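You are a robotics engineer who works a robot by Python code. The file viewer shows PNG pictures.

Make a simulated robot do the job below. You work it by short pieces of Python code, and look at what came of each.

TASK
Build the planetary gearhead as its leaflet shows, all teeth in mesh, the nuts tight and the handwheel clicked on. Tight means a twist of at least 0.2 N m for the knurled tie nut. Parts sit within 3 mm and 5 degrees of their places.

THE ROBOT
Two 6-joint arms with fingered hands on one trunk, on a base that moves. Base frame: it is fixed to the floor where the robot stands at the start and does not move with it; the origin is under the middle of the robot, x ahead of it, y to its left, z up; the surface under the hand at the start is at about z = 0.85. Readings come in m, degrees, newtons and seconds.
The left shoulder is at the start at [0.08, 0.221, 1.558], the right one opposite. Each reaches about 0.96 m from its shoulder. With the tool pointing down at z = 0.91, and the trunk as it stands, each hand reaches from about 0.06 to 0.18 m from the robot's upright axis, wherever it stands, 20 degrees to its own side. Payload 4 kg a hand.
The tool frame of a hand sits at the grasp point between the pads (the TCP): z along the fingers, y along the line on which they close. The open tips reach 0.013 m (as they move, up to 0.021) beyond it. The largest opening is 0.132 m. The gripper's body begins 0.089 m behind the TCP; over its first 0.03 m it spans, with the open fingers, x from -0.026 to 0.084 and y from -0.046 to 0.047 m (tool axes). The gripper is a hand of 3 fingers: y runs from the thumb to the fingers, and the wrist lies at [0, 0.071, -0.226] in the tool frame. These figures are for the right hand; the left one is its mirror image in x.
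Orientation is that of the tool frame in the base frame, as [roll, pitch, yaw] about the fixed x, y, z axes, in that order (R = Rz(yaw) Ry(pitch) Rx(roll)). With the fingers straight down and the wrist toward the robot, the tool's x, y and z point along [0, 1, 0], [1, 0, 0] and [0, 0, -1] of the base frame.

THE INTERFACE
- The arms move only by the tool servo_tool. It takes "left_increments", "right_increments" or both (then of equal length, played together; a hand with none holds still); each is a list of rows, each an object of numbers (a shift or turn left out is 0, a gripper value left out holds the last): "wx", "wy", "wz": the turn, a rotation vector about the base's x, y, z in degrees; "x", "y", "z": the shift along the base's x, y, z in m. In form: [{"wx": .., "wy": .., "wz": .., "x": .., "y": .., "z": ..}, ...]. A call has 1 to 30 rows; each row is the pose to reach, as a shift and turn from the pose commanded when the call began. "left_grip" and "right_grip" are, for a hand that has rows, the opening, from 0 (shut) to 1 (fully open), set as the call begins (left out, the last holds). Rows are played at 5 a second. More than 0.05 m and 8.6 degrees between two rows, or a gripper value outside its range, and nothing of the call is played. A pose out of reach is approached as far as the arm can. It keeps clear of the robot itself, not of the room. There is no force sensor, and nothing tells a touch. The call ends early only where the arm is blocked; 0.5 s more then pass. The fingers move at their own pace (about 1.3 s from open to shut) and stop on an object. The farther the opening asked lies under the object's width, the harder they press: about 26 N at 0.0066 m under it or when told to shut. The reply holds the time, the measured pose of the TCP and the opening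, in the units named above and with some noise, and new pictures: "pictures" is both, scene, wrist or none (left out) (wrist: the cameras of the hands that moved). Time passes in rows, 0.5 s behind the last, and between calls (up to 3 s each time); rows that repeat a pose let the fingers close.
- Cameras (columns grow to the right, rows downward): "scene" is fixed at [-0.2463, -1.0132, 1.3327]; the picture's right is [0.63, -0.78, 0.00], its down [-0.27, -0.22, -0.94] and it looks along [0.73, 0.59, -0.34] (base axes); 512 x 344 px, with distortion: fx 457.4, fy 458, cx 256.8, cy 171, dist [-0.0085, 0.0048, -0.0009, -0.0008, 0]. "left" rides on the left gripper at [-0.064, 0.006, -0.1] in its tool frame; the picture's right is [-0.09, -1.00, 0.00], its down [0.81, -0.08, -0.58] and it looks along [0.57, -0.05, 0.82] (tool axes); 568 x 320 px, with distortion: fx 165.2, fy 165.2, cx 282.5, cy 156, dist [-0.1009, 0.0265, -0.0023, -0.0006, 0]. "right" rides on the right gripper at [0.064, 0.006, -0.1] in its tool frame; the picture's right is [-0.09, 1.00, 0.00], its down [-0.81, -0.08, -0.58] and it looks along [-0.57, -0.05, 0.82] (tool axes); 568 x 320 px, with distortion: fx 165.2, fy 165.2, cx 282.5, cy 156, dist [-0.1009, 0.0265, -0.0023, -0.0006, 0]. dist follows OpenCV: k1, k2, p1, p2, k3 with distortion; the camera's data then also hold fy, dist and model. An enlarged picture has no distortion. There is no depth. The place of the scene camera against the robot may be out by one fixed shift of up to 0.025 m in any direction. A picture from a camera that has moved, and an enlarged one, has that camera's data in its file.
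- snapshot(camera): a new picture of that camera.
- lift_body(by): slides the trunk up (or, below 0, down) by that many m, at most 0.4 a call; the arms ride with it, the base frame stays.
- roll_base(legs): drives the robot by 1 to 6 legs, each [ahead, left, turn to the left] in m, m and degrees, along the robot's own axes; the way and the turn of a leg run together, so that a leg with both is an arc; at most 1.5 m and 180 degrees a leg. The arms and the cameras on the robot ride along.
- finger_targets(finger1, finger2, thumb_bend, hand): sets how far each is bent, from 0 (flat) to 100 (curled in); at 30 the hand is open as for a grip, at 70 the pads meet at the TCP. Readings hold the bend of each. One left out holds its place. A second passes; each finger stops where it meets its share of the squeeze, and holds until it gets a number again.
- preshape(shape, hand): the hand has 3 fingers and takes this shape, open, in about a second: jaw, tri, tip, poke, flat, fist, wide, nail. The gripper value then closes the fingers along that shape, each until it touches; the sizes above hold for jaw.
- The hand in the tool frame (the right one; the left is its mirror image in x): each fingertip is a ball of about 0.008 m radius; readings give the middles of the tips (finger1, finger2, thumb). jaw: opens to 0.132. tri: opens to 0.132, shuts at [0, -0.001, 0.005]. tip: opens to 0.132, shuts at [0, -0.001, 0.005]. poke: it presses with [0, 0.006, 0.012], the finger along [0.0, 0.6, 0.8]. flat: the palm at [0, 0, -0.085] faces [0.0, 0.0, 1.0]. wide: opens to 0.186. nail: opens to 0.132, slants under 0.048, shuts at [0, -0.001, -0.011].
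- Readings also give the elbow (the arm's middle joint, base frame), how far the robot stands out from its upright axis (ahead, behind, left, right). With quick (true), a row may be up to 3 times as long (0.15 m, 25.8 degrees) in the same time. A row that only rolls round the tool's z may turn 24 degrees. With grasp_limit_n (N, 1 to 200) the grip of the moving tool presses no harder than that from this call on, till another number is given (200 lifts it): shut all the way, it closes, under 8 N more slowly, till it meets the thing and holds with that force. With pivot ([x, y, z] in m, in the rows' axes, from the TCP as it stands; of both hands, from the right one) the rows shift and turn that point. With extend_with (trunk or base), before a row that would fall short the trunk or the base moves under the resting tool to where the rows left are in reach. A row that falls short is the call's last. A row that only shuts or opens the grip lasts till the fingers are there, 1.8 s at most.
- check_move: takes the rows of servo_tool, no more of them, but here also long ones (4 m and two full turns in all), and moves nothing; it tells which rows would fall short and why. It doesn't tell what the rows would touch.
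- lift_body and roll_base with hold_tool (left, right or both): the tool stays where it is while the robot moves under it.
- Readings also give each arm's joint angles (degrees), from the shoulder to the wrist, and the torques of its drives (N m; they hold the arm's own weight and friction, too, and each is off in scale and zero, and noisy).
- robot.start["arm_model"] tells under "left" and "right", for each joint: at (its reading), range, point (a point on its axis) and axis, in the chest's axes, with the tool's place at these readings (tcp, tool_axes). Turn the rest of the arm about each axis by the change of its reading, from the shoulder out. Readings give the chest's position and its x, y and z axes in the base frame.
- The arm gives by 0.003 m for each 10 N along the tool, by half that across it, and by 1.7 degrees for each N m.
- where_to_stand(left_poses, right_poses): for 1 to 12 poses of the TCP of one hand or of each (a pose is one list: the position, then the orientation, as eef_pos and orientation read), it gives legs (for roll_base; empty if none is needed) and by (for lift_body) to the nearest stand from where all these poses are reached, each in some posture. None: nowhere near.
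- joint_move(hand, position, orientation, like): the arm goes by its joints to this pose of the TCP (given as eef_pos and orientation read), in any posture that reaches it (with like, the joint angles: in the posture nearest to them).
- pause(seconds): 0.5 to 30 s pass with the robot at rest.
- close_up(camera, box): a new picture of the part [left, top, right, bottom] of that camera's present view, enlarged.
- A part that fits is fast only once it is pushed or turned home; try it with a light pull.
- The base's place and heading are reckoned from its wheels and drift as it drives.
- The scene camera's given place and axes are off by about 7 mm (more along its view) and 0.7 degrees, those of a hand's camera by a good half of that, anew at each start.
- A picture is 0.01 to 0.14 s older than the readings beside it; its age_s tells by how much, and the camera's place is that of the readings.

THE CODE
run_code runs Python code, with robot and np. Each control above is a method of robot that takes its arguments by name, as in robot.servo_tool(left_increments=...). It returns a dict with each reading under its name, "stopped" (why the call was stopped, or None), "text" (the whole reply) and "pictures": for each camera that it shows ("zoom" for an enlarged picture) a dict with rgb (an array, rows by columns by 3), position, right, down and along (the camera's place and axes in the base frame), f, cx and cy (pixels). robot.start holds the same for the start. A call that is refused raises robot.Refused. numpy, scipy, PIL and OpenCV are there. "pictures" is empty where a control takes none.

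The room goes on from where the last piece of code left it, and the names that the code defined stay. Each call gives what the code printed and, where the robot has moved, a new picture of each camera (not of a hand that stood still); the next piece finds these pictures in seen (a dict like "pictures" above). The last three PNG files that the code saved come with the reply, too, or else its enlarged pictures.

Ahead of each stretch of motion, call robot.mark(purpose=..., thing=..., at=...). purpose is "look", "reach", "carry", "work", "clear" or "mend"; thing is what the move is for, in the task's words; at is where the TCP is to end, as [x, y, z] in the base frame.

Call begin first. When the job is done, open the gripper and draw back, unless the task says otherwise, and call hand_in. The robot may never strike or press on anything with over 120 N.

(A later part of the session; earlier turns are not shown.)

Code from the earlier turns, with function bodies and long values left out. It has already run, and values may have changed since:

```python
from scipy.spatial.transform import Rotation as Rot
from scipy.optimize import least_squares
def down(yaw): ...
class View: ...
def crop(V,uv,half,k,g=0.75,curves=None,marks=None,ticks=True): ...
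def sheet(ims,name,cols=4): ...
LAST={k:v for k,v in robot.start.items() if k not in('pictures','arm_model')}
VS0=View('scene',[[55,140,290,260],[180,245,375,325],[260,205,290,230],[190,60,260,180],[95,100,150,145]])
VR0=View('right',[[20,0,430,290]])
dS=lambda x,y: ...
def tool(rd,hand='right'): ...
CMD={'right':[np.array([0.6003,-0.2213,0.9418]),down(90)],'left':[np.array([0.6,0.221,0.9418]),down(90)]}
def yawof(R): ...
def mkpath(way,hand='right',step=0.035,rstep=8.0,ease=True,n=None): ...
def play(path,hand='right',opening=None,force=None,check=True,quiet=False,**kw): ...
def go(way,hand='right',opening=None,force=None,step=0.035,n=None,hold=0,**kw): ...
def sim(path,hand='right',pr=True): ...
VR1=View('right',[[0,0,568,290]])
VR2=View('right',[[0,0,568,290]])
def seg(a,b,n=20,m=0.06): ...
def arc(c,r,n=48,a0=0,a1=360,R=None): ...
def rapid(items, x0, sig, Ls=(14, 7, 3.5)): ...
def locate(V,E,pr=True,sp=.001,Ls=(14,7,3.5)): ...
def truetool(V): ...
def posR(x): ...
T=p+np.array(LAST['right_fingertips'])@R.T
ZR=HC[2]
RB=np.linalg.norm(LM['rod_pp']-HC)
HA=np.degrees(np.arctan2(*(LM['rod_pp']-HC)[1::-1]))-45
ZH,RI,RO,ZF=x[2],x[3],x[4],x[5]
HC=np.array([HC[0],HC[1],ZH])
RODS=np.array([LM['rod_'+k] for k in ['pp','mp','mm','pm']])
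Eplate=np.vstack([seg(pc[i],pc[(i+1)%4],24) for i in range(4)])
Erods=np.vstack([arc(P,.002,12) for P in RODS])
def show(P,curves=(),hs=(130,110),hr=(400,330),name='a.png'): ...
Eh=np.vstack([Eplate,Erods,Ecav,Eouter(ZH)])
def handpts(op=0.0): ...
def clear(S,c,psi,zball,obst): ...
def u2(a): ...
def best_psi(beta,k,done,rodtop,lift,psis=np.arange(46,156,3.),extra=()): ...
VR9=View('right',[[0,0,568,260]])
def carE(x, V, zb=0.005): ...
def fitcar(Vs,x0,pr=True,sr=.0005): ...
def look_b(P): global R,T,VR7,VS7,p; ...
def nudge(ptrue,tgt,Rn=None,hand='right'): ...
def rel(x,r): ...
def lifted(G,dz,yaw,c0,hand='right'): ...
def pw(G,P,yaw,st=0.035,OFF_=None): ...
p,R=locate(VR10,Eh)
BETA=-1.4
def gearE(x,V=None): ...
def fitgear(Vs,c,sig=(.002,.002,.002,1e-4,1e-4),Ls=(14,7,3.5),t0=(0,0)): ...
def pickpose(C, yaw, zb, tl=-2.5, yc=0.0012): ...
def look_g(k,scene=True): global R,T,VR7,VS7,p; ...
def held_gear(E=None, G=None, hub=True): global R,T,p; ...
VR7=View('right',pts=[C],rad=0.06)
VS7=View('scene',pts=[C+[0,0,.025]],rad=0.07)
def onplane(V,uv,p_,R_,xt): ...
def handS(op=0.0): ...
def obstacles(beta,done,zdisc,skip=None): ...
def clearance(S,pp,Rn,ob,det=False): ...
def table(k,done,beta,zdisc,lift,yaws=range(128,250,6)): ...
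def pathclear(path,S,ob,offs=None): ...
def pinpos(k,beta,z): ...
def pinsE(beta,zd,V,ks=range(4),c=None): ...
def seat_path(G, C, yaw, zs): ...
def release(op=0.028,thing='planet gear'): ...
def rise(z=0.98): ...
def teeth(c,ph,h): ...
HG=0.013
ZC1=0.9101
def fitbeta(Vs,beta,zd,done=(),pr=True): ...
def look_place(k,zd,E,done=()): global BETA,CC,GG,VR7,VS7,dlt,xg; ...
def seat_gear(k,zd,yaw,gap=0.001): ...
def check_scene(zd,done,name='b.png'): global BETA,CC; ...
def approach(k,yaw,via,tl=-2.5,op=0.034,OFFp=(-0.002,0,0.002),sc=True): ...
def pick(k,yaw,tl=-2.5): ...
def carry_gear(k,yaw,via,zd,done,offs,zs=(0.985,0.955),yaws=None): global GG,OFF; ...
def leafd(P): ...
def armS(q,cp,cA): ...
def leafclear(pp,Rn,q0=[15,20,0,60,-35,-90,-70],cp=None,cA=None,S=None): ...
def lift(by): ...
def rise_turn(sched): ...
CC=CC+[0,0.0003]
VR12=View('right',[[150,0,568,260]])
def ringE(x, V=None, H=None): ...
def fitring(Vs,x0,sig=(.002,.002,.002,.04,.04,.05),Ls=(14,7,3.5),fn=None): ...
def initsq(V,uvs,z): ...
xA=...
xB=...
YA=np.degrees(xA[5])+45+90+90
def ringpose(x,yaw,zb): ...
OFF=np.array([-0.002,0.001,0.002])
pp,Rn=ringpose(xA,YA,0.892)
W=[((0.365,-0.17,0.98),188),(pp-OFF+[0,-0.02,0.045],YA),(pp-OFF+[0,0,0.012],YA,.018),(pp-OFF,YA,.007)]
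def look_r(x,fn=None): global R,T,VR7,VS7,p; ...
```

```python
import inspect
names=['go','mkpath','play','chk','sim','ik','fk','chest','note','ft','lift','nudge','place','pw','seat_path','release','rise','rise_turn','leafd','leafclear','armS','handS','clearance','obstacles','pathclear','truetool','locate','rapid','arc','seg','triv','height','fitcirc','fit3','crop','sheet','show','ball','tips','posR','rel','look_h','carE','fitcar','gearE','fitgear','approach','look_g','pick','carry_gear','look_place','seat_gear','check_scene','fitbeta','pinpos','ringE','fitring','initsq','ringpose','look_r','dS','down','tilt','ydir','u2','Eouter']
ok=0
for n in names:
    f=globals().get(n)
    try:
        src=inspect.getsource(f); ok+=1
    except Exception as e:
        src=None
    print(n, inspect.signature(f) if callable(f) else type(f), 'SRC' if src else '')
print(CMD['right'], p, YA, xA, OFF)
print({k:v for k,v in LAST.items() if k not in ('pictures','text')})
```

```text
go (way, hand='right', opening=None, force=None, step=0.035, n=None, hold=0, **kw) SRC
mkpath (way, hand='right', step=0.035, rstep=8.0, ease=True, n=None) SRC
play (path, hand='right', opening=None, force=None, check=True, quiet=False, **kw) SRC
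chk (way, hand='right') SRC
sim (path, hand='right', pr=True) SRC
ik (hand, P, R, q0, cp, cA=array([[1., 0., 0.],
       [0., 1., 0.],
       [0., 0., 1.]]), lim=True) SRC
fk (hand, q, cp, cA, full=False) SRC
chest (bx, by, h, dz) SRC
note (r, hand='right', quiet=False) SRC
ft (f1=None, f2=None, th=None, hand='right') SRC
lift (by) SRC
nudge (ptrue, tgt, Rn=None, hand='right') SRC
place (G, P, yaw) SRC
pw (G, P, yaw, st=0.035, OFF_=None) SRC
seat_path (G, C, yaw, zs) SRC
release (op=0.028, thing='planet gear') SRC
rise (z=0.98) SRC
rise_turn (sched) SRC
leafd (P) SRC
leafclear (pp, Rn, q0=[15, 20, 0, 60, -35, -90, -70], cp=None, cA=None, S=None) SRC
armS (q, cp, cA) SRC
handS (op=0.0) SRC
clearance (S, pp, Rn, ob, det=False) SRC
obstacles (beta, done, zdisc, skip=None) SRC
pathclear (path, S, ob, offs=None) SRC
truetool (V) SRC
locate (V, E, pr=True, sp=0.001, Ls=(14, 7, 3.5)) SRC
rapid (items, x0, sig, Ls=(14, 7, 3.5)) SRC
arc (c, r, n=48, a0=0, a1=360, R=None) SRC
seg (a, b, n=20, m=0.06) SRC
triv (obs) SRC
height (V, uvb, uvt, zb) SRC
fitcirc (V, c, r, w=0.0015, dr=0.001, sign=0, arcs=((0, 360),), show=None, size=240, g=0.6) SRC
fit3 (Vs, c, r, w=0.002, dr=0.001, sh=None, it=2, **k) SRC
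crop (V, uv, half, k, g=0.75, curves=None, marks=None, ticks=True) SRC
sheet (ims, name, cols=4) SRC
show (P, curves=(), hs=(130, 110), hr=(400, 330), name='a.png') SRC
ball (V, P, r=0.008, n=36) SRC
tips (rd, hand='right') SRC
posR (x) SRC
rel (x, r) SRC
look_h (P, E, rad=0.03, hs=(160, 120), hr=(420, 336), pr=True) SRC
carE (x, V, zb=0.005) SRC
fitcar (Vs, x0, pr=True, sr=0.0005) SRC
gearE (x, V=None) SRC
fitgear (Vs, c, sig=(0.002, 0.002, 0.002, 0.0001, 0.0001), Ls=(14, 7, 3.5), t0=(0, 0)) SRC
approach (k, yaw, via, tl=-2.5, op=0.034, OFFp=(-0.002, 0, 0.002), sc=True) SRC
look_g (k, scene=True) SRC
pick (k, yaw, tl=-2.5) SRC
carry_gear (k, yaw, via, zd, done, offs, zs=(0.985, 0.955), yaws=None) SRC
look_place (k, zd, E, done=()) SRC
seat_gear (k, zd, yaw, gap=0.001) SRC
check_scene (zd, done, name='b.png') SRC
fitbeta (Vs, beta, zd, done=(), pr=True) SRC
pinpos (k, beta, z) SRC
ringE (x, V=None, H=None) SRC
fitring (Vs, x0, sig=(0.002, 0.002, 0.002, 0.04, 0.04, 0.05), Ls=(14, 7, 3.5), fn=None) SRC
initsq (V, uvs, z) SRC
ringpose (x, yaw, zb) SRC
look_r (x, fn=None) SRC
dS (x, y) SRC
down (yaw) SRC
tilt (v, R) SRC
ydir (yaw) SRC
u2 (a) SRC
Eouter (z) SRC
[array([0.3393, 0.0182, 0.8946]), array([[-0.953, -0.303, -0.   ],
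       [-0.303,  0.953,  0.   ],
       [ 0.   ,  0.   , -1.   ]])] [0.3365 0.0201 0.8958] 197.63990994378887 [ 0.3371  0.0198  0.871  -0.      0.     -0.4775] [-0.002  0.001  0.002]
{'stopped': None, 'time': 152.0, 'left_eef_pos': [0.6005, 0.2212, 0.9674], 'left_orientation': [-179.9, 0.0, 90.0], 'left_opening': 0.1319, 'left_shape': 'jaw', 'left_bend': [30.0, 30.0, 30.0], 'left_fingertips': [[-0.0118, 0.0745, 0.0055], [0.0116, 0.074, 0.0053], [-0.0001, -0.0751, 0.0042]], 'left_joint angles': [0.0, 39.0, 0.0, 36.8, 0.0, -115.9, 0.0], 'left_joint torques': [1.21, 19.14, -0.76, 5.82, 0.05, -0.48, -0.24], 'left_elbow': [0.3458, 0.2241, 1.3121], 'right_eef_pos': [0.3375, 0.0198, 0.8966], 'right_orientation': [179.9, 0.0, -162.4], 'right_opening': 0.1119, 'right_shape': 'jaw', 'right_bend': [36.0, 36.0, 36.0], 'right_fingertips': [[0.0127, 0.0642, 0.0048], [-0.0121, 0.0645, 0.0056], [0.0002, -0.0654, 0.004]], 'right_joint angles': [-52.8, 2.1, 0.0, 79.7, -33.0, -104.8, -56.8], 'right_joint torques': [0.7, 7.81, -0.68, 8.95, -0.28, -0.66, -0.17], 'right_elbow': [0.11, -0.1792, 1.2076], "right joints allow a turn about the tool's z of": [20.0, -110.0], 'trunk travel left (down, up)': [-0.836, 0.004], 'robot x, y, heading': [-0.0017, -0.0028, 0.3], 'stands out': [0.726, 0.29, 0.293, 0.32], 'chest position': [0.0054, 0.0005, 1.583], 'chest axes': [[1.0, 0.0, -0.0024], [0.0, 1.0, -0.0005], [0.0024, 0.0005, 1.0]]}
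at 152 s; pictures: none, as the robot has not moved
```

```python
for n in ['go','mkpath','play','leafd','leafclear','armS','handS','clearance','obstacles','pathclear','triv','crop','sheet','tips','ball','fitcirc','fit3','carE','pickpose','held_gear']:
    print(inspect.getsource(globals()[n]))
look_r(xA)
```

```text
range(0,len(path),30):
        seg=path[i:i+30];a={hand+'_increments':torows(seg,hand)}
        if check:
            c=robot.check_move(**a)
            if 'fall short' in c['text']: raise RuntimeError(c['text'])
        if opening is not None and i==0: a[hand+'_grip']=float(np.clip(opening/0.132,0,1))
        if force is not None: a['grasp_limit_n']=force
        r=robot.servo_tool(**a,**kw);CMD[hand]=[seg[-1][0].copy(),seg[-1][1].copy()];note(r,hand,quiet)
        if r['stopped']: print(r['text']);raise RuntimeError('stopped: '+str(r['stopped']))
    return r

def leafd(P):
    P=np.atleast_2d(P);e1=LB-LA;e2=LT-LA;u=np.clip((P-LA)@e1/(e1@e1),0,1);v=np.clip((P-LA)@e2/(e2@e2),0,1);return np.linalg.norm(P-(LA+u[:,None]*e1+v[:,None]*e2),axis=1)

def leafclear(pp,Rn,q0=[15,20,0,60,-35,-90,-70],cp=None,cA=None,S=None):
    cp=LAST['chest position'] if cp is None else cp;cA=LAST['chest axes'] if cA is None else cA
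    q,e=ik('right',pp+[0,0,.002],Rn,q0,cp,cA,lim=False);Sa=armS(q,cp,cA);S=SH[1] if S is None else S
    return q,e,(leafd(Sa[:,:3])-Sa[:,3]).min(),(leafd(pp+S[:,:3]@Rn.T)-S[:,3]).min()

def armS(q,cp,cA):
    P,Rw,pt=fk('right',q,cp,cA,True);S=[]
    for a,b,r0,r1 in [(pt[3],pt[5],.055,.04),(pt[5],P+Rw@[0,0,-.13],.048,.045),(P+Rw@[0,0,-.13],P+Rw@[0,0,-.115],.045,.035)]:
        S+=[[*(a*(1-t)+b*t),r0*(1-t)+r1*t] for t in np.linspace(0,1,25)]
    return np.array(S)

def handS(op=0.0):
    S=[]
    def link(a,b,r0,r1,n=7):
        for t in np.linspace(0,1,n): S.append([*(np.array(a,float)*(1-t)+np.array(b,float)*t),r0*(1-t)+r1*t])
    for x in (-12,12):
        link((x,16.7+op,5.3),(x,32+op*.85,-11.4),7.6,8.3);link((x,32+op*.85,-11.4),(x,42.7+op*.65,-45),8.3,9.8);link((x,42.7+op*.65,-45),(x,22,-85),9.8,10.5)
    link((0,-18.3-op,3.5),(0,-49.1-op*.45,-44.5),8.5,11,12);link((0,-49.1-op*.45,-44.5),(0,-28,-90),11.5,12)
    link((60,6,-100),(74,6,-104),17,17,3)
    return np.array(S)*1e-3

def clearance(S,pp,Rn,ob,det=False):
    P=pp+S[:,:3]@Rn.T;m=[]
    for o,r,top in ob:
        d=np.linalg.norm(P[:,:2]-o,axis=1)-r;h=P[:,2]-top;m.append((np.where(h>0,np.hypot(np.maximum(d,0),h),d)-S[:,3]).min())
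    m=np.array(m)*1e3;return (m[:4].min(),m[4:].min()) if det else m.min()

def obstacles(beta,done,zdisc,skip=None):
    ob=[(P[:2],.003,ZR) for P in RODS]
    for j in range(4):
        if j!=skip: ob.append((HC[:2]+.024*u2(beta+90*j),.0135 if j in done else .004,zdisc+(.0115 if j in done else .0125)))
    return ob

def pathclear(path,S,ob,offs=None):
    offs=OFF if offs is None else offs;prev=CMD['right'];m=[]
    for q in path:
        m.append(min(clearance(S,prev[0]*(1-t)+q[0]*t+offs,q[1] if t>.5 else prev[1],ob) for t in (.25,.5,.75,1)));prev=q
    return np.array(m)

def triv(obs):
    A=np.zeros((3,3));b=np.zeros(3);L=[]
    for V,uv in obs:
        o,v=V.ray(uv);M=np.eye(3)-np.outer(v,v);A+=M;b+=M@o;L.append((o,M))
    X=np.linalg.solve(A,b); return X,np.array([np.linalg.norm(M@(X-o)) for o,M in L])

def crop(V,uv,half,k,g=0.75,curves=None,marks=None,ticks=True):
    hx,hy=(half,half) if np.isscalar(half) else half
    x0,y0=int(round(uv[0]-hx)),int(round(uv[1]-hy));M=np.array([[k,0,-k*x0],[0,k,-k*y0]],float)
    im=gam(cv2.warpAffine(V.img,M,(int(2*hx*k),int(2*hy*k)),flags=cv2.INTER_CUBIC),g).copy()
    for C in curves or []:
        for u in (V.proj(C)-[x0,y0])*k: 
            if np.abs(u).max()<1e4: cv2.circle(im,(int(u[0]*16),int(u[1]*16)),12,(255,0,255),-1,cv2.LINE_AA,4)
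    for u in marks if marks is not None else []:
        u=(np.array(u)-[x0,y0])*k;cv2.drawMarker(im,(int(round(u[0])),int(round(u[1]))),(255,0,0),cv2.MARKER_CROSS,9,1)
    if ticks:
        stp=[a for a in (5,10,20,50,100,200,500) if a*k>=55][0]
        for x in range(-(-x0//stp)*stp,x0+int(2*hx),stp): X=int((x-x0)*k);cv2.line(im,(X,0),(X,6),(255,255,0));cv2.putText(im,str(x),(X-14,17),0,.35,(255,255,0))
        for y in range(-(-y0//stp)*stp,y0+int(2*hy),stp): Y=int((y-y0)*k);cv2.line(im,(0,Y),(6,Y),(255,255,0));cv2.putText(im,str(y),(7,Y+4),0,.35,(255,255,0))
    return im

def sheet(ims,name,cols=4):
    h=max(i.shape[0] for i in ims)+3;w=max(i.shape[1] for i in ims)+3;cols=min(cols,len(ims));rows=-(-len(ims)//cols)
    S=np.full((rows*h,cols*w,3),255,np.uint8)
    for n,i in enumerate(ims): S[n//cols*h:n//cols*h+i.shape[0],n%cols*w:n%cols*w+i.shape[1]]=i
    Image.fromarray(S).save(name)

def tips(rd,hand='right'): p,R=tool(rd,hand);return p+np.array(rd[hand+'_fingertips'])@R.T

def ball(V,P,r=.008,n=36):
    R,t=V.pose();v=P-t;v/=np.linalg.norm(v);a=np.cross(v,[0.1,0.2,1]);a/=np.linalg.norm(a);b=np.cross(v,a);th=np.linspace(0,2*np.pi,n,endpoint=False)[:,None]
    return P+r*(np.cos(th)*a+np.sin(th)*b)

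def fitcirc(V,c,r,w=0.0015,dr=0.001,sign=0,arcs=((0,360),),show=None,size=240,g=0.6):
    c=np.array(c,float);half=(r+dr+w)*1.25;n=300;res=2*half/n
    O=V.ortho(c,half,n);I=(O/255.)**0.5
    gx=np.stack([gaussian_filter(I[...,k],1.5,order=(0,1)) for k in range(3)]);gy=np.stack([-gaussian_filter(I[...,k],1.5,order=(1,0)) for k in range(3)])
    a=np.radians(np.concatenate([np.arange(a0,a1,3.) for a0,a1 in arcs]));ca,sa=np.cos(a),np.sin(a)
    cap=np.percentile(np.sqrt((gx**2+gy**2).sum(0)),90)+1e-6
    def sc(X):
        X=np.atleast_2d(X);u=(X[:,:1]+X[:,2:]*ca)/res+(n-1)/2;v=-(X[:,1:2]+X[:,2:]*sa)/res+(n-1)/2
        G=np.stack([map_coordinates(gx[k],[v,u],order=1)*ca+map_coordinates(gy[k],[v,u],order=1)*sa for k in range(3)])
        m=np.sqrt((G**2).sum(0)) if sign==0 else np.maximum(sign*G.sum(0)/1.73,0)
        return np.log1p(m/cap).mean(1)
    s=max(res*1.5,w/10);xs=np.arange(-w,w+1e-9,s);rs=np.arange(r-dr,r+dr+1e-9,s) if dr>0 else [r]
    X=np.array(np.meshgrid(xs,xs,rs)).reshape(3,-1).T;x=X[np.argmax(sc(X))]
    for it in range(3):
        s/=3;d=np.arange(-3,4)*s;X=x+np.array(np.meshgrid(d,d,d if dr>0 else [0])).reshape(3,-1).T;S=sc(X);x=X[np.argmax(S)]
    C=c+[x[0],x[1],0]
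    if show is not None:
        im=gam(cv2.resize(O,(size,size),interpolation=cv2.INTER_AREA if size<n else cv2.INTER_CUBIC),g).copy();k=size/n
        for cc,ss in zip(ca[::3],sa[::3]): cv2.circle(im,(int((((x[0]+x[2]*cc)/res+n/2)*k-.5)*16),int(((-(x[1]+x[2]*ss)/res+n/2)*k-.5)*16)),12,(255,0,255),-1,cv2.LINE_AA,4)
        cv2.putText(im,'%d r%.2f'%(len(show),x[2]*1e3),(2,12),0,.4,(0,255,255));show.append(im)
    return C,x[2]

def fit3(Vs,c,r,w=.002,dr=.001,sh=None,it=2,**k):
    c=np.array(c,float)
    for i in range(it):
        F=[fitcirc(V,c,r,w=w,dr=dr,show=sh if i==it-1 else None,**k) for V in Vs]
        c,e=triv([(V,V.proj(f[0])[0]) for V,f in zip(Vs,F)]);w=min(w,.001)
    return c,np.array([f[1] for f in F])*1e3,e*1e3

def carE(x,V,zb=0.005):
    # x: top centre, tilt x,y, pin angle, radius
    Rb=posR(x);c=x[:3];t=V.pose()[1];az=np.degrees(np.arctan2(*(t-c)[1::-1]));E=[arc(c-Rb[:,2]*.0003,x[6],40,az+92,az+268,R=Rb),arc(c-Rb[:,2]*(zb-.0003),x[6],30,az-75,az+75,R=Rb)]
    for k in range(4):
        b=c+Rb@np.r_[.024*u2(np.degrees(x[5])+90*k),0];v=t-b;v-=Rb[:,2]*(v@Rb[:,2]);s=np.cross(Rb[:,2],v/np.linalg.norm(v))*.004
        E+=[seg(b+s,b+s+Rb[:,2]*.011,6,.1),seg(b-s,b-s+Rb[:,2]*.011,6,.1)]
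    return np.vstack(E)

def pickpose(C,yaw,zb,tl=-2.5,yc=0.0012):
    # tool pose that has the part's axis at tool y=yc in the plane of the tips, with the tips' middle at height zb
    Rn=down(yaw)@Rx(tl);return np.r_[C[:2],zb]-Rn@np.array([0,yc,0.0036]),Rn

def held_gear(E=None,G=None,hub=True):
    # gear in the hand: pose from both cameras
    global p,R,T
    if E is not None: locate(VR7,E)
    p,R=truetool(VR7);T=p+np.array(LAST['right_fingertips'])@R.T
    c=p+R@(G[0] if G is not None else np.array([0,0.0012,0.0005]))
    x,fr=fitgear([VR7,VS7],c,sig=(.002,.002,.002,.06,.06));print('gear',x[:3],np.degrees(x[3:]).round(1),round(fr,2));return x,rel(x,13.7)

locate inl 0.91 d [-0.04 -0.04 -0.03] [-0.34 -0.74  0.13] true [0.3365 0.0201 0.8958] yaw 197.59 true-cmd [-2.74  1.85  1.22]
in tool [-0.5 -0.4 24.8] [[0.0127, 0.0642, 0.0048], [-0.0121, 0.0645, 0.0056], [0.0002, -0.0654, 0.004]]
at 152 s; pictures: a.png
```

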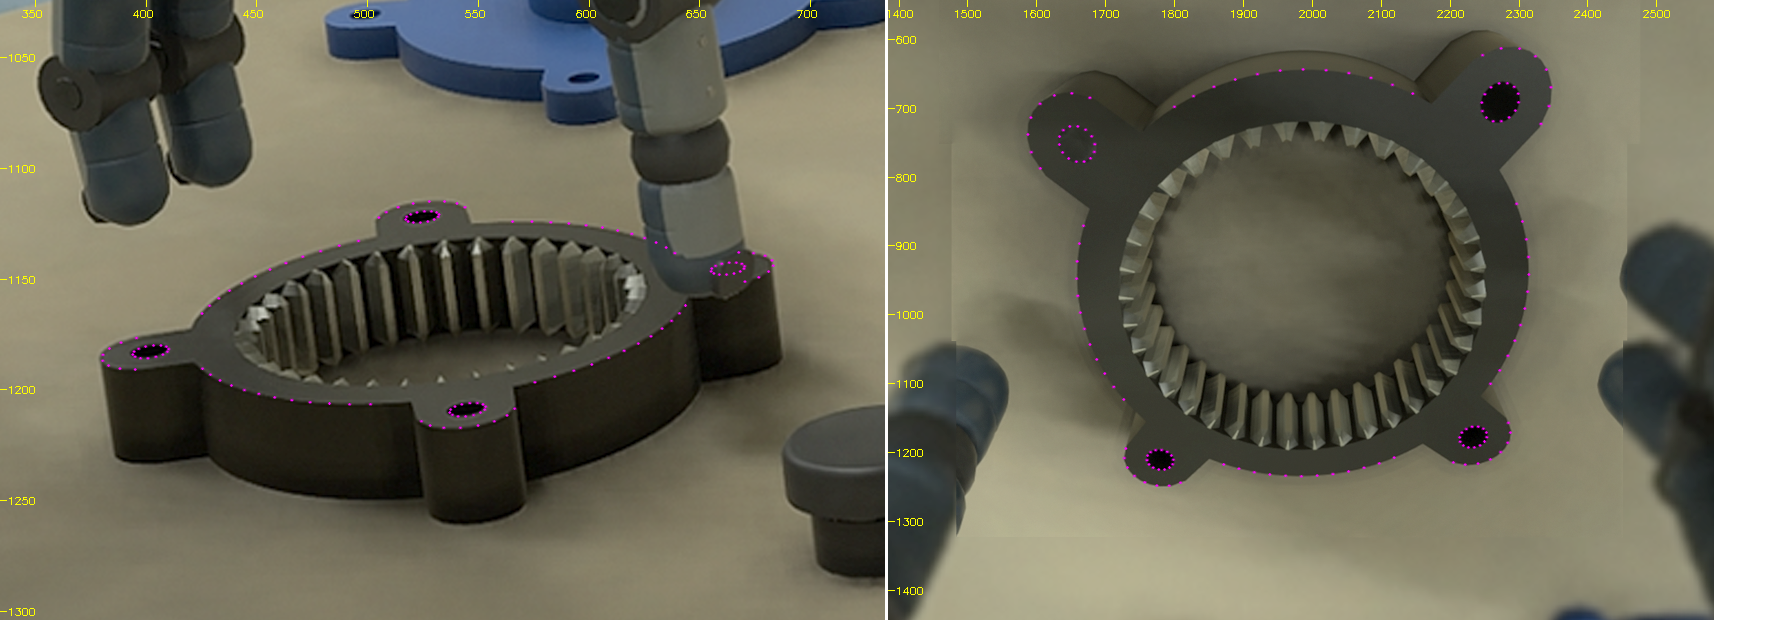

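```python
w=nudge(p,*ringpose(xA,YA,0.8615))
go([(w[0]+[0,0,0.01],w[1]),(w[0],w[1],0.005)],step=0.01)
go([(CMD['right'][0],None)],opening=0.0,force=20,n=1)
print(LAST['right_fingertips'],LAST['right_bend'])
VR7=View('right',pts=[xA[:3]],rad=0.07);VS7=View('scene',pts=[xA[:3]+[0,0,.01]],rad=0.075)
p,R=truetool(VR7);T=p+np.array(LAST['right_fingertips'])@R.T
xs=fitring([VS7],xA,sig=(.002,.002,.0005,.04,.04,.05))
show(xA[:3],[ringE(xs)],hs=(200,140),hr=(700,520))
```

```text
t153.9 pos [0.3375 0.0181 0.868 ] yaw 197.6 err mm [-2.5  0.7  3.1] deg [ 0.1  0.  -0. ] open 0.1119 q [ -53.    4.   73.  -32. -100.  -54.] tq [ 0.4  7.3  8.6 -0.2 -0.7 -0.2] chest 1.583 
t155.6 pos [0.3372 0.0177 0.8681] yaw 197.7 err mm [-2.8  0.3  3.2] deg [ 0.1 -0.1  0.1] open 0.0786 q [ -53.    3.   73.  -32. -100.  -54.] tq [ 0.8  7.6  8.5 -0.1 -0.6 -0.2] chest 1.583 
[[0.0117, 0.0477, 0.0053], [-0.0129, 0.0505, 0.0057], [-0.0003, -0.0463, 0.0044]] [46.0, 44.0, 48.0]
ring [0.34   0.0211 0.8714] tilt [-0.1  0. ] lug -22.23 inl 0.84
at 156 s; pictures: scene, right, a.png
```

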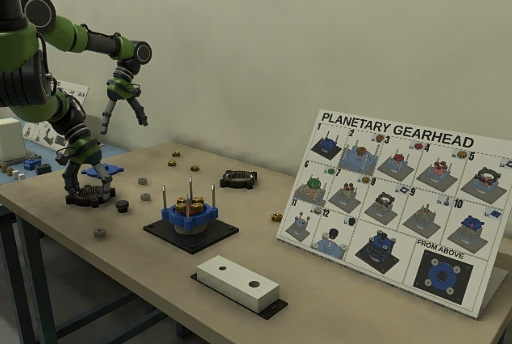

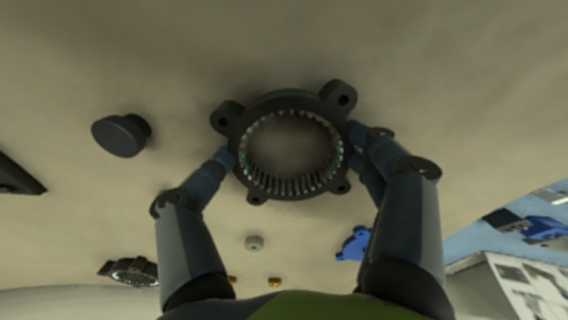

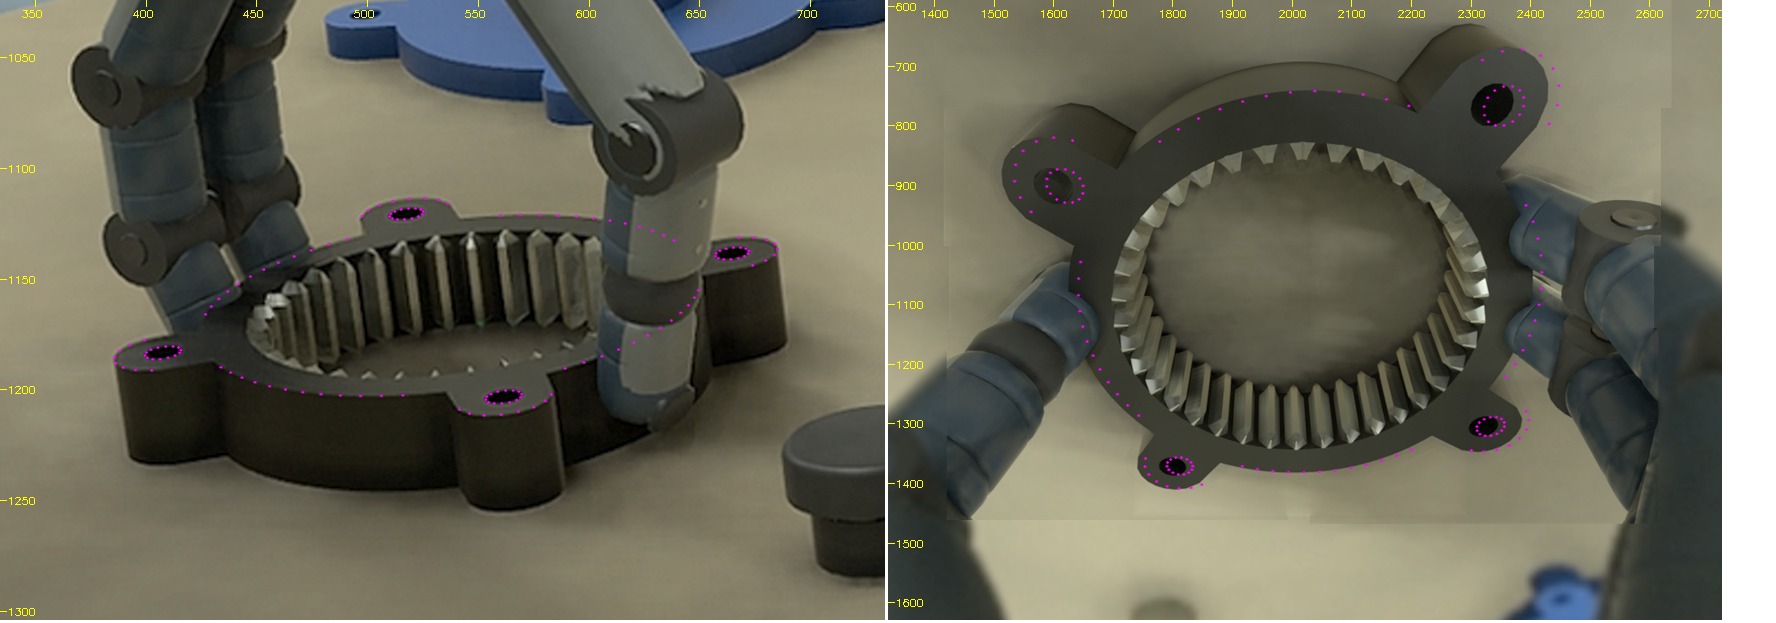

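```python
xr=fitring([VR7],xs,sig=(.003,.003,.002,.04,.04,.05));GR=rel(xr,47.1)
def lugrel(x,R): return np.degrees(x[5])-yawof(R)
def yaw_for(x,R,target,near=178):
    y=target-lugrel(x,R);return y-90*np.round((y-near)/90)
yw=yaw_for(xr,R,HA+45);print('yaw',yw)
OFF=np.array([-0.002,0.001,0.002])
c,Rc=CMD['right']
W=[(c+[0,0,0.006],Rc,.004),(c+[0,0,0.03],Rc,.012),pw(GR,[0.35,-0.04,0.955],186),pw(GR,[0.372,-0.17,0.998],175),pw(GR,[HC[0],HC[1]+0.02,0.998],yw,.03),pw(GR,[HC[0],HC[1],ZR+0.0195+0.007],yw,.008)]
pth=mkpath(W);Q=sim(pth);print(np.array([np.r_[q[0],yawof(q[1])] for q in pth]).round(3))
```

```text
ring [0.3401 0.0191 0.8717] tilt [-0.1  0.1] lug -22.07 inl 0.82
in tool [-4.08  1.94 -4.46] [-0.003 -0.    -1.   ] tips radial/above [(1.3, -9.8), (2.3, -10.1), (1.3, -8.9)]
yaw 172.5045653813745
n 18 min [ -52.  -11.   73.  -41. -116.  -93.    0.] max [  4.8   3.9 109.8 -32.5 -97.1 -54.7   0. ]
[[  0.34    0.017   0.866 197.64 ]
 [  0.34    0.017   0.871 197.64 ]
 [  0.34    0.017   0.881 197.64 ]
 [  0.34    0.017   0.895 197.594]
 [  0.342   0.001   0.917 192.718]
 [  0.347  -0.032   0.942 187.841]
 [  0.351  -0.062   0.958 184.306]
 [  0.357  -0.094   0.972 181.584]
 [  0.363  -0.127   0.984 178.863]
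 [  0.368  -0.16    0.991 176.141]
 [  0.372  -0.191   0.992 174.661]
 [  0.375  -0.226   0.992 174.078]
 [  0.378  -0.259   0.992 173.495]
 [  0.38   -0.286   0.992 172.911]
 [  0.381  -0.301   0.991 172.505]
 [  0.381  -0.31    0.989 172.505]
 [  0.381  -0.316   0.986 172.505]
 [  0.381  -0.317   0.984 172.505]]
at 156 s; pictures: none, as the robot has not moved
```

```python
W=[(c+[0,0,0.006],Rc,.004),(c+[0,0,0.03],Rc,.012),pw(GR,[0.352,-0.04,0.95],192),pw(GR,[0.374,-0.17,0.996],183),pw(GR,[HC[0],HC[1]+0.02,0.996],yw+1,.03),pw(GR,[HC[0],HC[1],ZR+0.0195+0.007],yw,.008)]
pth=mkpath(W);Q=sim(pth);print(Q[:,4].round(1))
assert Q[:,4].min()>-114.8
robot.mark(purpose='carry',thing='ring gear',at=[float(HC[0]),float(HC[1]),0.92])
play(pth,opening=0.0,force=12)
def look_ring(G,E,fn=None,lug=None,rad=0.085):
    global VR7,VS7,p,R,T
    p0,R0=tool(LAST,'right');c=p0+R0@G[0]
    VR7=View('right',pts=[HC,c],rad=rad);VS7=View('scene',pts=[c-[0,0,.025]],rad=0.085)
    p,R=locate(VR7,E);T=p+np.array(LAST['right_fingertips'])@R.T
    x=fitring([VR7,VS7],np.r_[p+R@G[0],0,0,np.radians(HA+45 if lug is None else lug)],fn=fn)
    return x,rel(x,47.1)
xr,GR=look_ring(GR,np.vstack([Eplate,Erods]))
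show(xr[:3]-[0,0,.02],[ringE(xr),Eplate,Erods],hs=(260,220),hr=(700,520))
```

```text
n 18 min [ -52.  -12.   73.  -40. -111.  -93.    0.] max [  4.8   3.9 110.  -32.5 -97.1 -54.7   0. ]
[-100.1 -100.9 -102.4 -104.5 -107.7 -109.9 -110.9 -111.2 -110.8 -109.4 -107.3 -104.5 -101.8 -100.   -99.3  -98.1  -97.2  -97.1]
t160.1 pos [ 0.3783 -0.3175  0.9861] yaw 172.6 err mm [-2.5 -0.3  2.4] deg [ 0.2 -0.1  0.1] open 0.0774 q [  5. -12. 109. -40. -97. -92.] tq [ 0.4  5.  12.9 -1.  -0.4 -0.1] chest 1.5816 
locate inl 0.42 d [-0.14  0.04  0.23] [-0.27  0.03 -0.65] true [ 0.3793 -0.3164  0.9847] yaw 172.81 true-cmd [-1.51  0.78  1.01]
ring [ 0.3852 -0.3156  0.989 ] tilt [-1.   1.3] lug 42.90 inl 0.36
in tool [-5.86  1.51 -4.21] [-0.025  0.017 -1.   ] tips radial/above [(2.5, -8.7), (1.7, -7.4), (0.9, -9.6)]
at 160 s; pictures: scene, right, a.png
```

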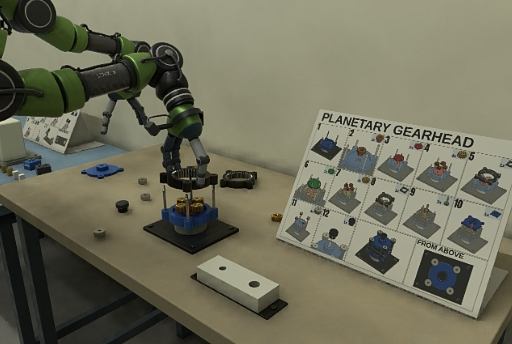

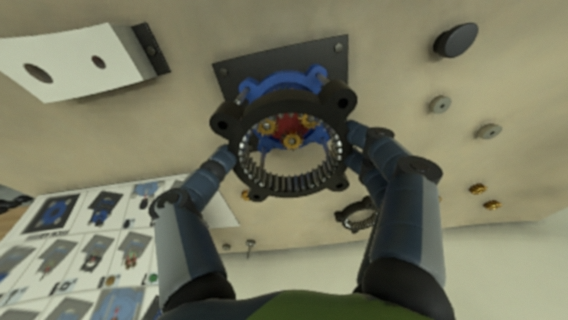

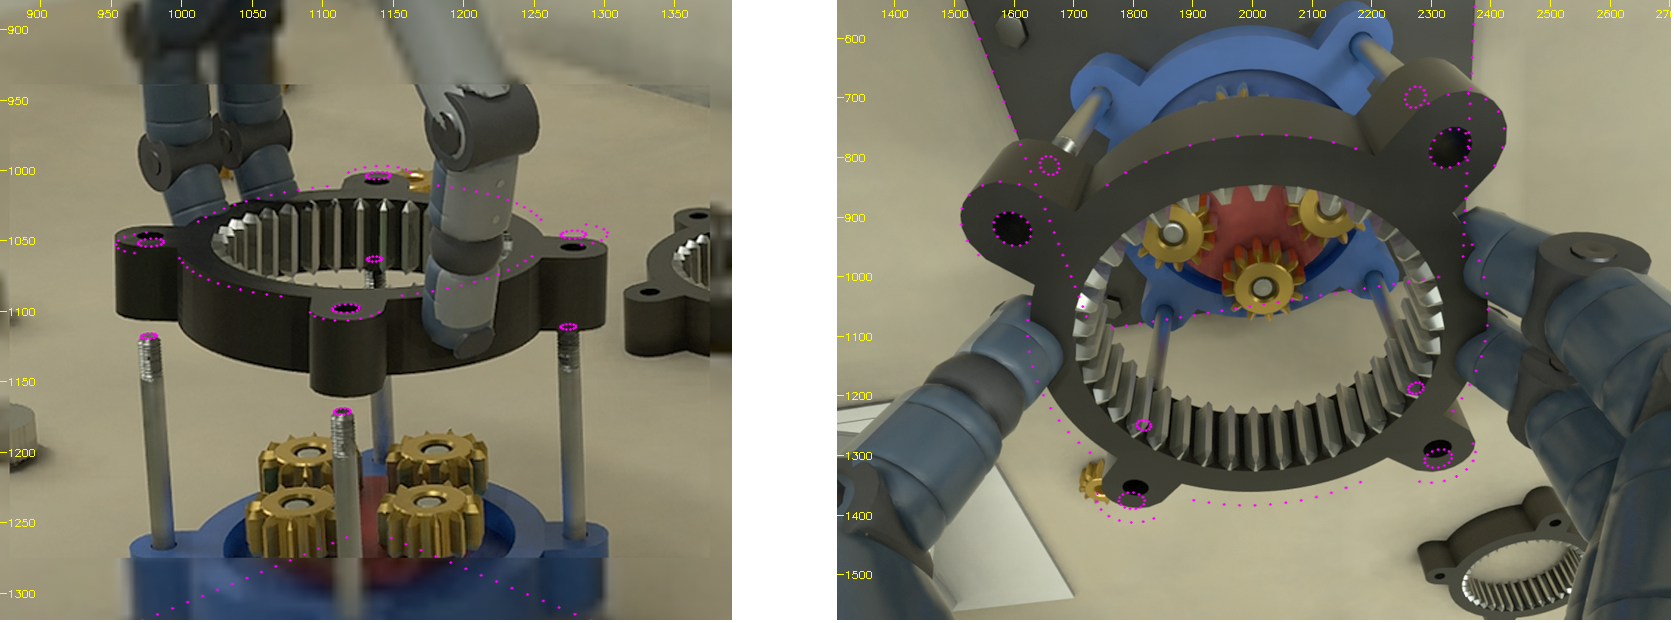

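```python
def ringpnp(obs,x0):
    # obs: list of (view, k, uv): k = index of lug at lug angle + 90k
    def f(x):
        Rb=posR(x);return np.concatenate([V.proj(x[:3]+Rb@np.r_[RB*u2(np.degrees(x[5])+90*k),0])[0]-uv for V,k,uv in obs])
    s=least_squares(f,x0,x_scale=[1e-3]*3+[1e-2]*3);print(s.fun.round(1));return s.x
for k in range(4): print(k,VS7.proj(xr[:3]+np.r_[RB*u2(np.degrees(xr[5])+90*k),0])[0].round(0),VR7.proj(xr[:3]+np.r_[RB*u2(np.degrees(xr[5])+90*k),0])[0].round(0))
x1=ringpnp([(VS7,0,(1138,1008)),(VS7,1,(977,1047)),(VS7,2,(1117,1099)),(VS7,3,(1278,1055)),(VR7,0,(2310,1288)),(VR7,1,(2332,782)),(VR7,2,(1597,918)),(VR7,3,(1803,1353))],xr)
xr=fitring([VR7,VS7],x1,Ls=(7,3.5));GR=rel(xr,47.1)
print(fitring([VR7],xr,Ls=(7,3.5)),fitring([VS7],xr,Ls=(7,3.5)))
show(xr[:3]-[0,0,.02],[ringE(xr),Eplate,Erods],hs=(260,220),hr=(700,520))
```

```text
0 [1139.  999.] [2314. 1313.]
1 [ 978. 1051.] [2330.  784.]
2 [1116. 1102.] [1601.  914.]
3 [1278. 1045.] [1797. 1376.]
[-1.1  1.2 -0.5  1.3 -0.2  0.4 -1.2  0.6 -0.1  0.7  0.2  0.5 -0.6  0.1  0.2  0.2]
ring [ 0.3847 -0.3157  0.988 ] tilt [0.5 4.4] lug 43.57 inl 0.61
in tool [-5.29  1.42 -3.27] [-0.082 -0.002 -0.997] tips radial/above [(2.0, -9.5), (1.7, -7.0), (0.8, -8.0)]
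ring [ 0.3849 -0.3155  0.9875] tilt [0.4 4. ] lug 43.39 inl 0.85
ring [ 0.385  -0.3157  0.9882] tilt [0.5 3.9] lug 43.16 inl 0.85
[ 0.3849 -0.3155  0.9875  0.0062  0.0702  0.7572] [ 0.385  -0.3157  0.9882  0.0087  0.0689  0.7532]
at 160 s; pictures: a.png
```

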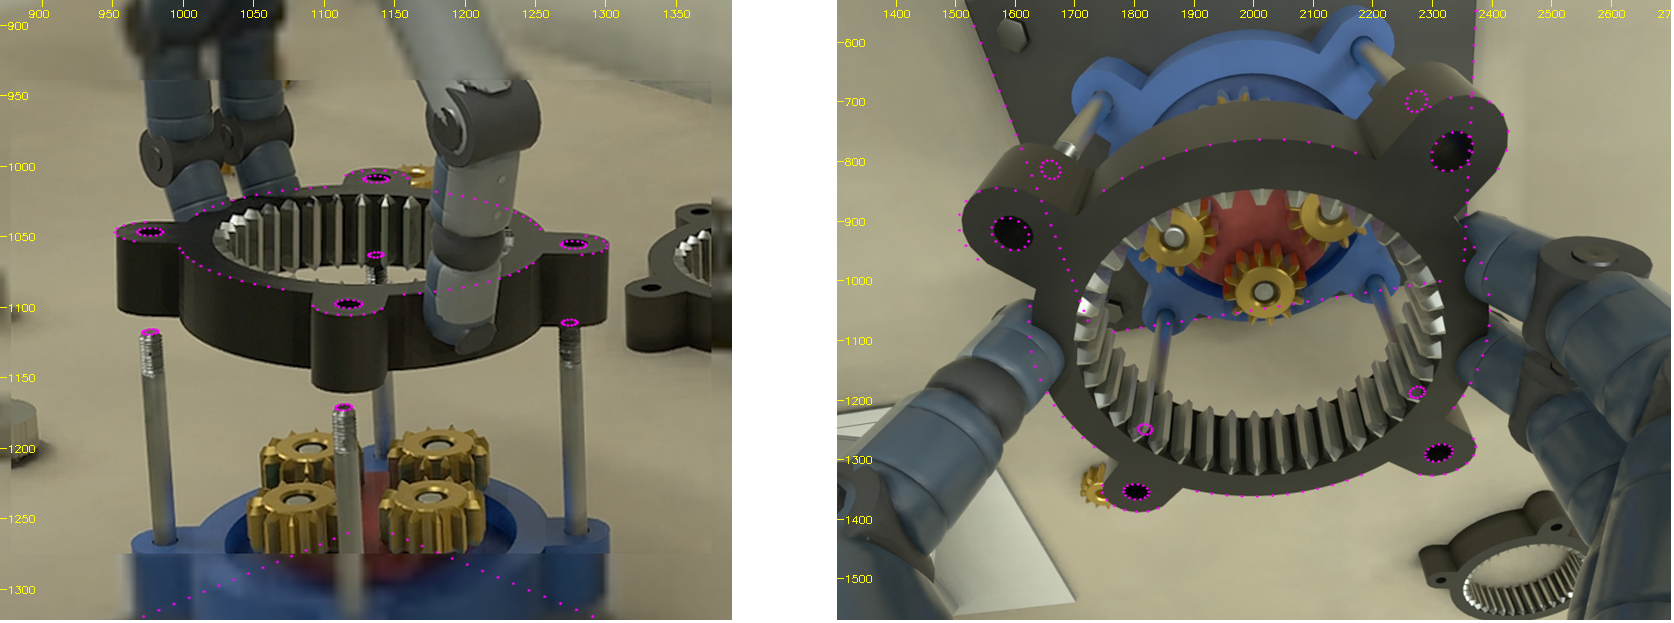

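```python
def vis_ring(E,V,x,H=0.0195,rin=0.033):
    t=V.pose()[1];P=E[:,:3];ok=np.ones(len(P),bool);L=np.array([x[:2]+RB*u2(np.degrees(x[5])+90*k) for k in range(4)])
    for z in np.linspace(x[2]-H-.002,x[2]+.002,7):
        s=(z-P[:,2])/(t[2]-P[:,2]);Q=P[:,:2]+s[:,None]*(t[:2]-P[:,:2]);r=np.linalg.norm(Q-x[:2],axis=1)
        hit=((r>rin)&(r<RO+.002))|(np.linalg.norm(Q[:,None]-L,axis=2).min(1)<.011)
        ok&=~(hit&(s>0))
    return E[ok]
def rodsides(V,z0,z1,r=.003,n=10):
    t=V.pose()[1];E=[]
    for P in RODS:
        v=t[:2]-P[:2];v/=np.linalg.norm(v);s=np.array([-v[1],v[0]])*r
        E+=[seg(np.r_[P[:2]+q*s,z0],np.r_[P[:2]+q*s,z1],n) for q in (1,-1)]
    return np.vstack(E)
def Rfull(x): return posR(x)@Rot.from_euler('z',x[5]).as_matrix()
def pred(GF,p_,R_):
    Rb=R_@GF[1];a=Rb[:,2];t=np.cross([0,0,1],a);t=t*np.arcsin(np.linalg.norm(t))/max(np.linalg.norm(t),1e-9);M=Rot.from_rotvec(t).as_matrix().T@Rb
    return np.r_[p_+R_@GF[0],t[:2],np.arctan2(M[1,0],M[0,0])]
def look_ring(E,zb,fn=None,H=0.0195,rin=0.033,sc=True):
    global VR7,VS7,p,R,T,xr,GF
    p0,R0=tool(LAST,'right');x=pred(GF,p0,R0)
    VR7=View('right',pts=[HC,x[:3]],rad=0.085);VS7=View('scene',pts=[x[:3]-[0,0,.025]],rad=0.085)
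    EE=vis_ring(np.vstack([E,rodsides(VR7,zb+.003,ZR-.014)]),VR7,x,H,rin)
    p,R=locate(VR7,EE);T=p+np.array(LAST['right_fingertips'])@R.T
    x=pred(GF,p,R);xw=fitring([VR7],x,Ls=(24,14,7,3.5),fn=fn);xs=fitring([VS7],xw,Ls=(7,3.5),fn=fn);xr=fitring([VR7,VS7],(xw+xs)/2,Ls=(7,3.5),fn=fn);rel(xr,47.1)
    GF=(R.T@(xr[:3]-p),R.T@Rfull(xr));b=xr[:3]-posR(xr)[:,2]*H;print('bottom - HC (mm)',((b[:2]-HC[:2])*1e3).round(2),'over rods %.1f'%((b[2]-ZR)*1e3),'lug err %.2f'%(np.degrees(xr[5])-HA-45))
    show(xr[:3]-[0,0,.02],[(fn or ringE)(xr),EE],hs=(260,220),hr=(700,520))
def cmd_for(C,lug,tl=(0,0)):
    Rd=Rfull(np.r_[0,0,0,np.radians(tl),np.radians(lug)]);Rn=Rd@GF[1].T;pp=np.array(C)-Rn@GF[0]
    return CMD['right'][0]+pp-p,CMD['right'][1]@R.T@Rn
GF=(R.T@(xr[:3]-p),R.T@Rfull(xr))
print(len(Eh),len(Eplate),len(Erods),RODS)
Egear=np.vstack([gearE(np.r_[CC+.024*u2(BETA+90*k),ZC1+HG,0,0]) for k in range(4)])
look_ring(np.vstack([Eh,Egear]),ZH)
```

```text
252 96 48 [[ 0.4227 -0.278   0.9637]
 [ 0.3463 -0.2751  0.9637]
 [ 0.3434 -0.3516  0.9637]
 [ 0.4199 -0.3545  0.9637]]
locate inl 0.81 d [-0.03 -0.16 -0.03] [-0.83 -0.34 -0.52] true [ 0.379  -0.3169  0.9851] yaw 172.56 true-cmd [-1.78  0.31  1.33]
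ring [ 0.3847 -0.316   0.9879] tilt [0.5 3.9] lug 43.16 inl 0.86
ring [ 0.3848 -0.3162  0.9884] tilt [0.5 3.9] lug 43.13 inl 0.84
ring [ 0.3845 -0.3161  0.9884] tilt [0.5 4.2] lug 43.34 inl 0.68
in tool [-5.38  1.44 -3.26] [-0.081 -0.    -0.997] tips radial/above [(2.0, -9.4), (1.7, -7.0), (0.9, -8.0)]
bottom - HC (mm) [ 0.02 -1.16] over rods 5.2 lug err 0.49
at 160 s; pictures: a.png
```

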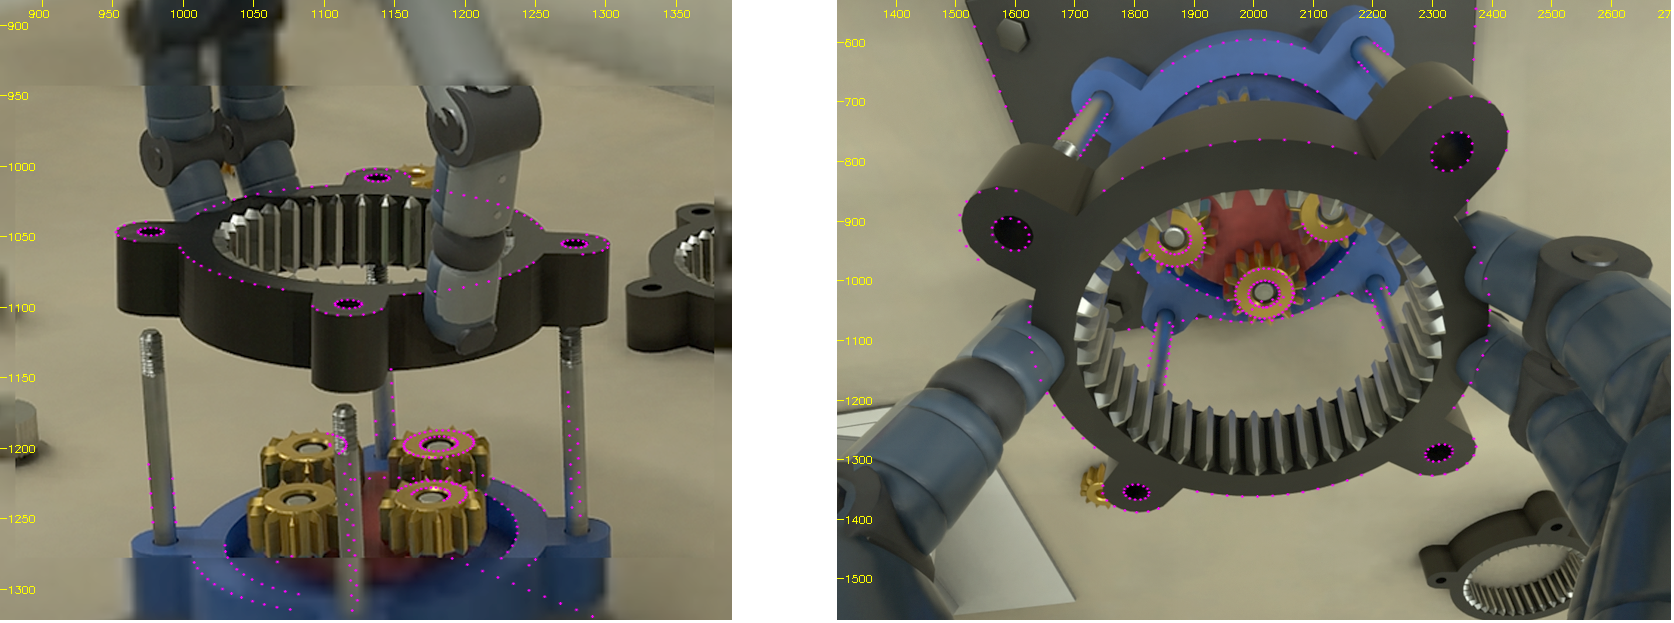

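```python
def look_ring(E,zb,fn=None,H=0.0195,rin=0.033,sc=True):
    global VR7,VS7,p,R,T,xr,GF
    p0,R0=tool(LAST,'right');x=pred(GF,p0,R0)
    VR7=View('right',pts=[HC,x[:3]],rad=0.085);VS7=View('scene',pts=[x[:3]-[0,0,.025]],rad=0.085)
    EE=vis_ring(np.vstack([E,rodsides(VR7,zb+.003,ZR-.014)]),VR7,x,H,rin)
    p,R=locate(VR7,EE);T=p+np.array(LAST['right_fingertips'])@R.T
    x=pred(GF,p,R);xw=fitring([VR7],x,Ls=(24,14,7,3.5),fn=fn);xs=fitring([VS7],xw,Ls=(7,3.5),fn=fn);xr=(xw+xs)/2;rel(xr,47.1)
    GF=(R.T@(xr[:3]-p),R.T@Rfull(xr));b=xr[:3]-posR(xr)[:,2]*H;print('bottom - HC (mm)',((b[:2]-HC[:2])*1e3).round(2),'over rods %.1f'%((b[2]-ZR)*1e3),'lug err %.2f'%(np.degrees(xr[5])-HA-45))
    show(xr[:3]-[0,0,.02],[(fn or ringE)(xr),EE],hs=(260,220),hr=(700,520))
xr=np.r_[0.38475,-0.3161,0.9881,np.radians([0.5,3.9,43.15])];GF=(R.T@(xr[:3]-p),R.T@Rfull(xr))
w=cmd_for([HC[0],HC[1],ZR+0.0195+0.003],HA+45)
go([w],n=2)
look_ring(np.vstack([Eh,Egear]),ZH)
```

```text
t161.0 pos [ 0.3769 -0.3137  0.9846] yaw 172.2 err mm [-2.4  2.2  3.1] deg [0.  0.1 0. ] open 0.0774 q [  4. -14. 111. -40. -94. -89.] tq [ 1.1  5.3 12.9 -0.8 -0.2 -0.1] chest 1.5816 
locate inl 0.86 d [ 0.03 -0.04 -0.03] [-1.63  0.63 -0.52] true [ 0.3769 -0.3145  0.9836] yaw 172.06 true-cmd [-2.4   1.4   2.16]
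ring [ 0.3824 -0.3136  0.9867] tilt [-0.   0.4] lug 42.64 inl 0.84
ring [ 0.3828 -0.3134  0.987 ] tilt [0.  0.6] lug 42.69 inl 0.85
in tool [-5.73  1.77 -2.84] [-0.079 -0.    -0.997] tips radial/above [(1.9, -9.0), (1.3, -6.6), (1.2, -7.6)]
bottom - HC (mm) [-0.64  1.3 ] over rods 3.6 lug err -0.18
at 161 s; pictures: scene, right, a.png
```

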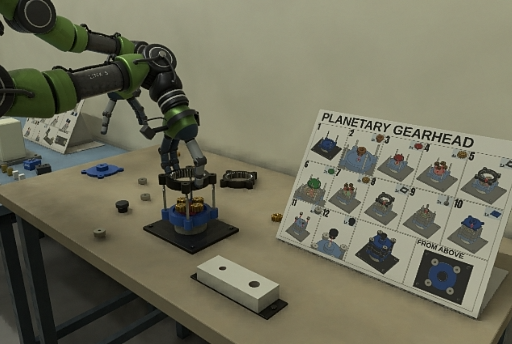

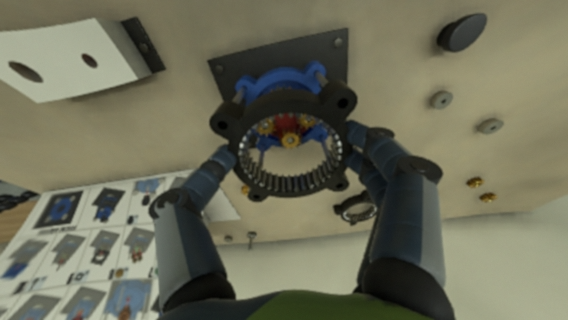

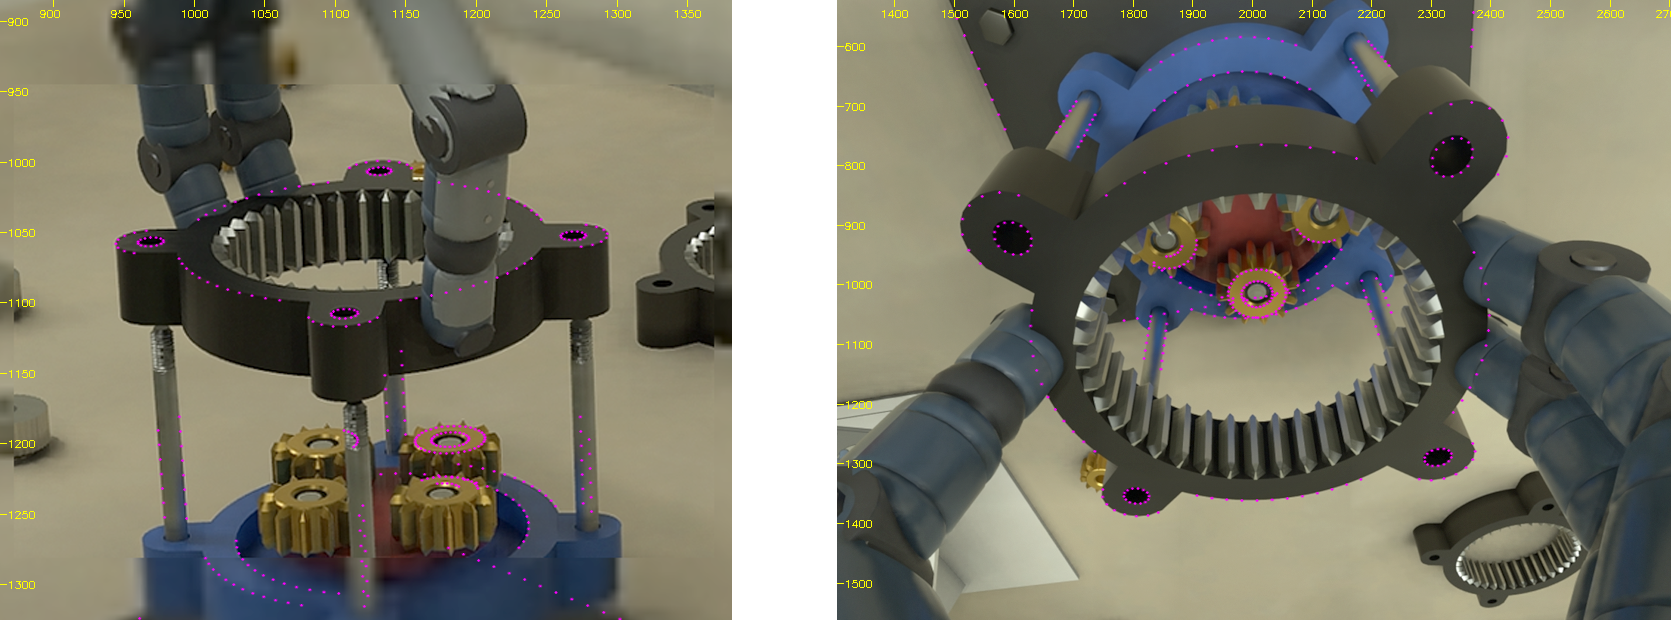

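```python
zt=ZR+0.0195
play([cmd_for([HC[0]+0.0002,HC[1]-0.0003,zt+dz],HA+45) for dz in (0.0025,0.001,-0.001,-0.003,-0.006)])
look_ring(np.vstack([Eh,Egear]),ZH)
```

```text
t162.6 pos [ 0.3775 -0.3164  0.9736] yaw 172.1 err mm [-2.5  1.1  1.8] deg [ 0.1  0.  -0.3] open 0.0774 q [  4. -14. 109. -40. -92. -88.] tq [ 1.2  4.5 12.2 -1.  -0.  -0. ] chest 1.5815 
locate inl 0.80 d [-0.05 -0.18  0.09] [ 0.34 -0.38 -0.71] true [ 0.3782 -0.3158  0.9738] yaw 172.05 true-cmd [-1.77  1.73  2.05]
ring [ 0.3836 -0.3149  0.9769] tilt [0. 0.] lug 42.68 inl 0.83
ring [ 0.3841 -0.3145  0.9772] tilt [0.1 0.1] lug 42.75 inl 0.84
in tool [-5.7   1.84 -2.79] [-0.084 -0.001 -0.996] tips radial/above [(1.8, -9.1), (1.0, -8.6), (1.3, -7.6)]
bottom - HC (mm) [0.79 0.11] over rods -6.1 lug err -0.13
at 163 s; pictures: scene, right, a.png
```

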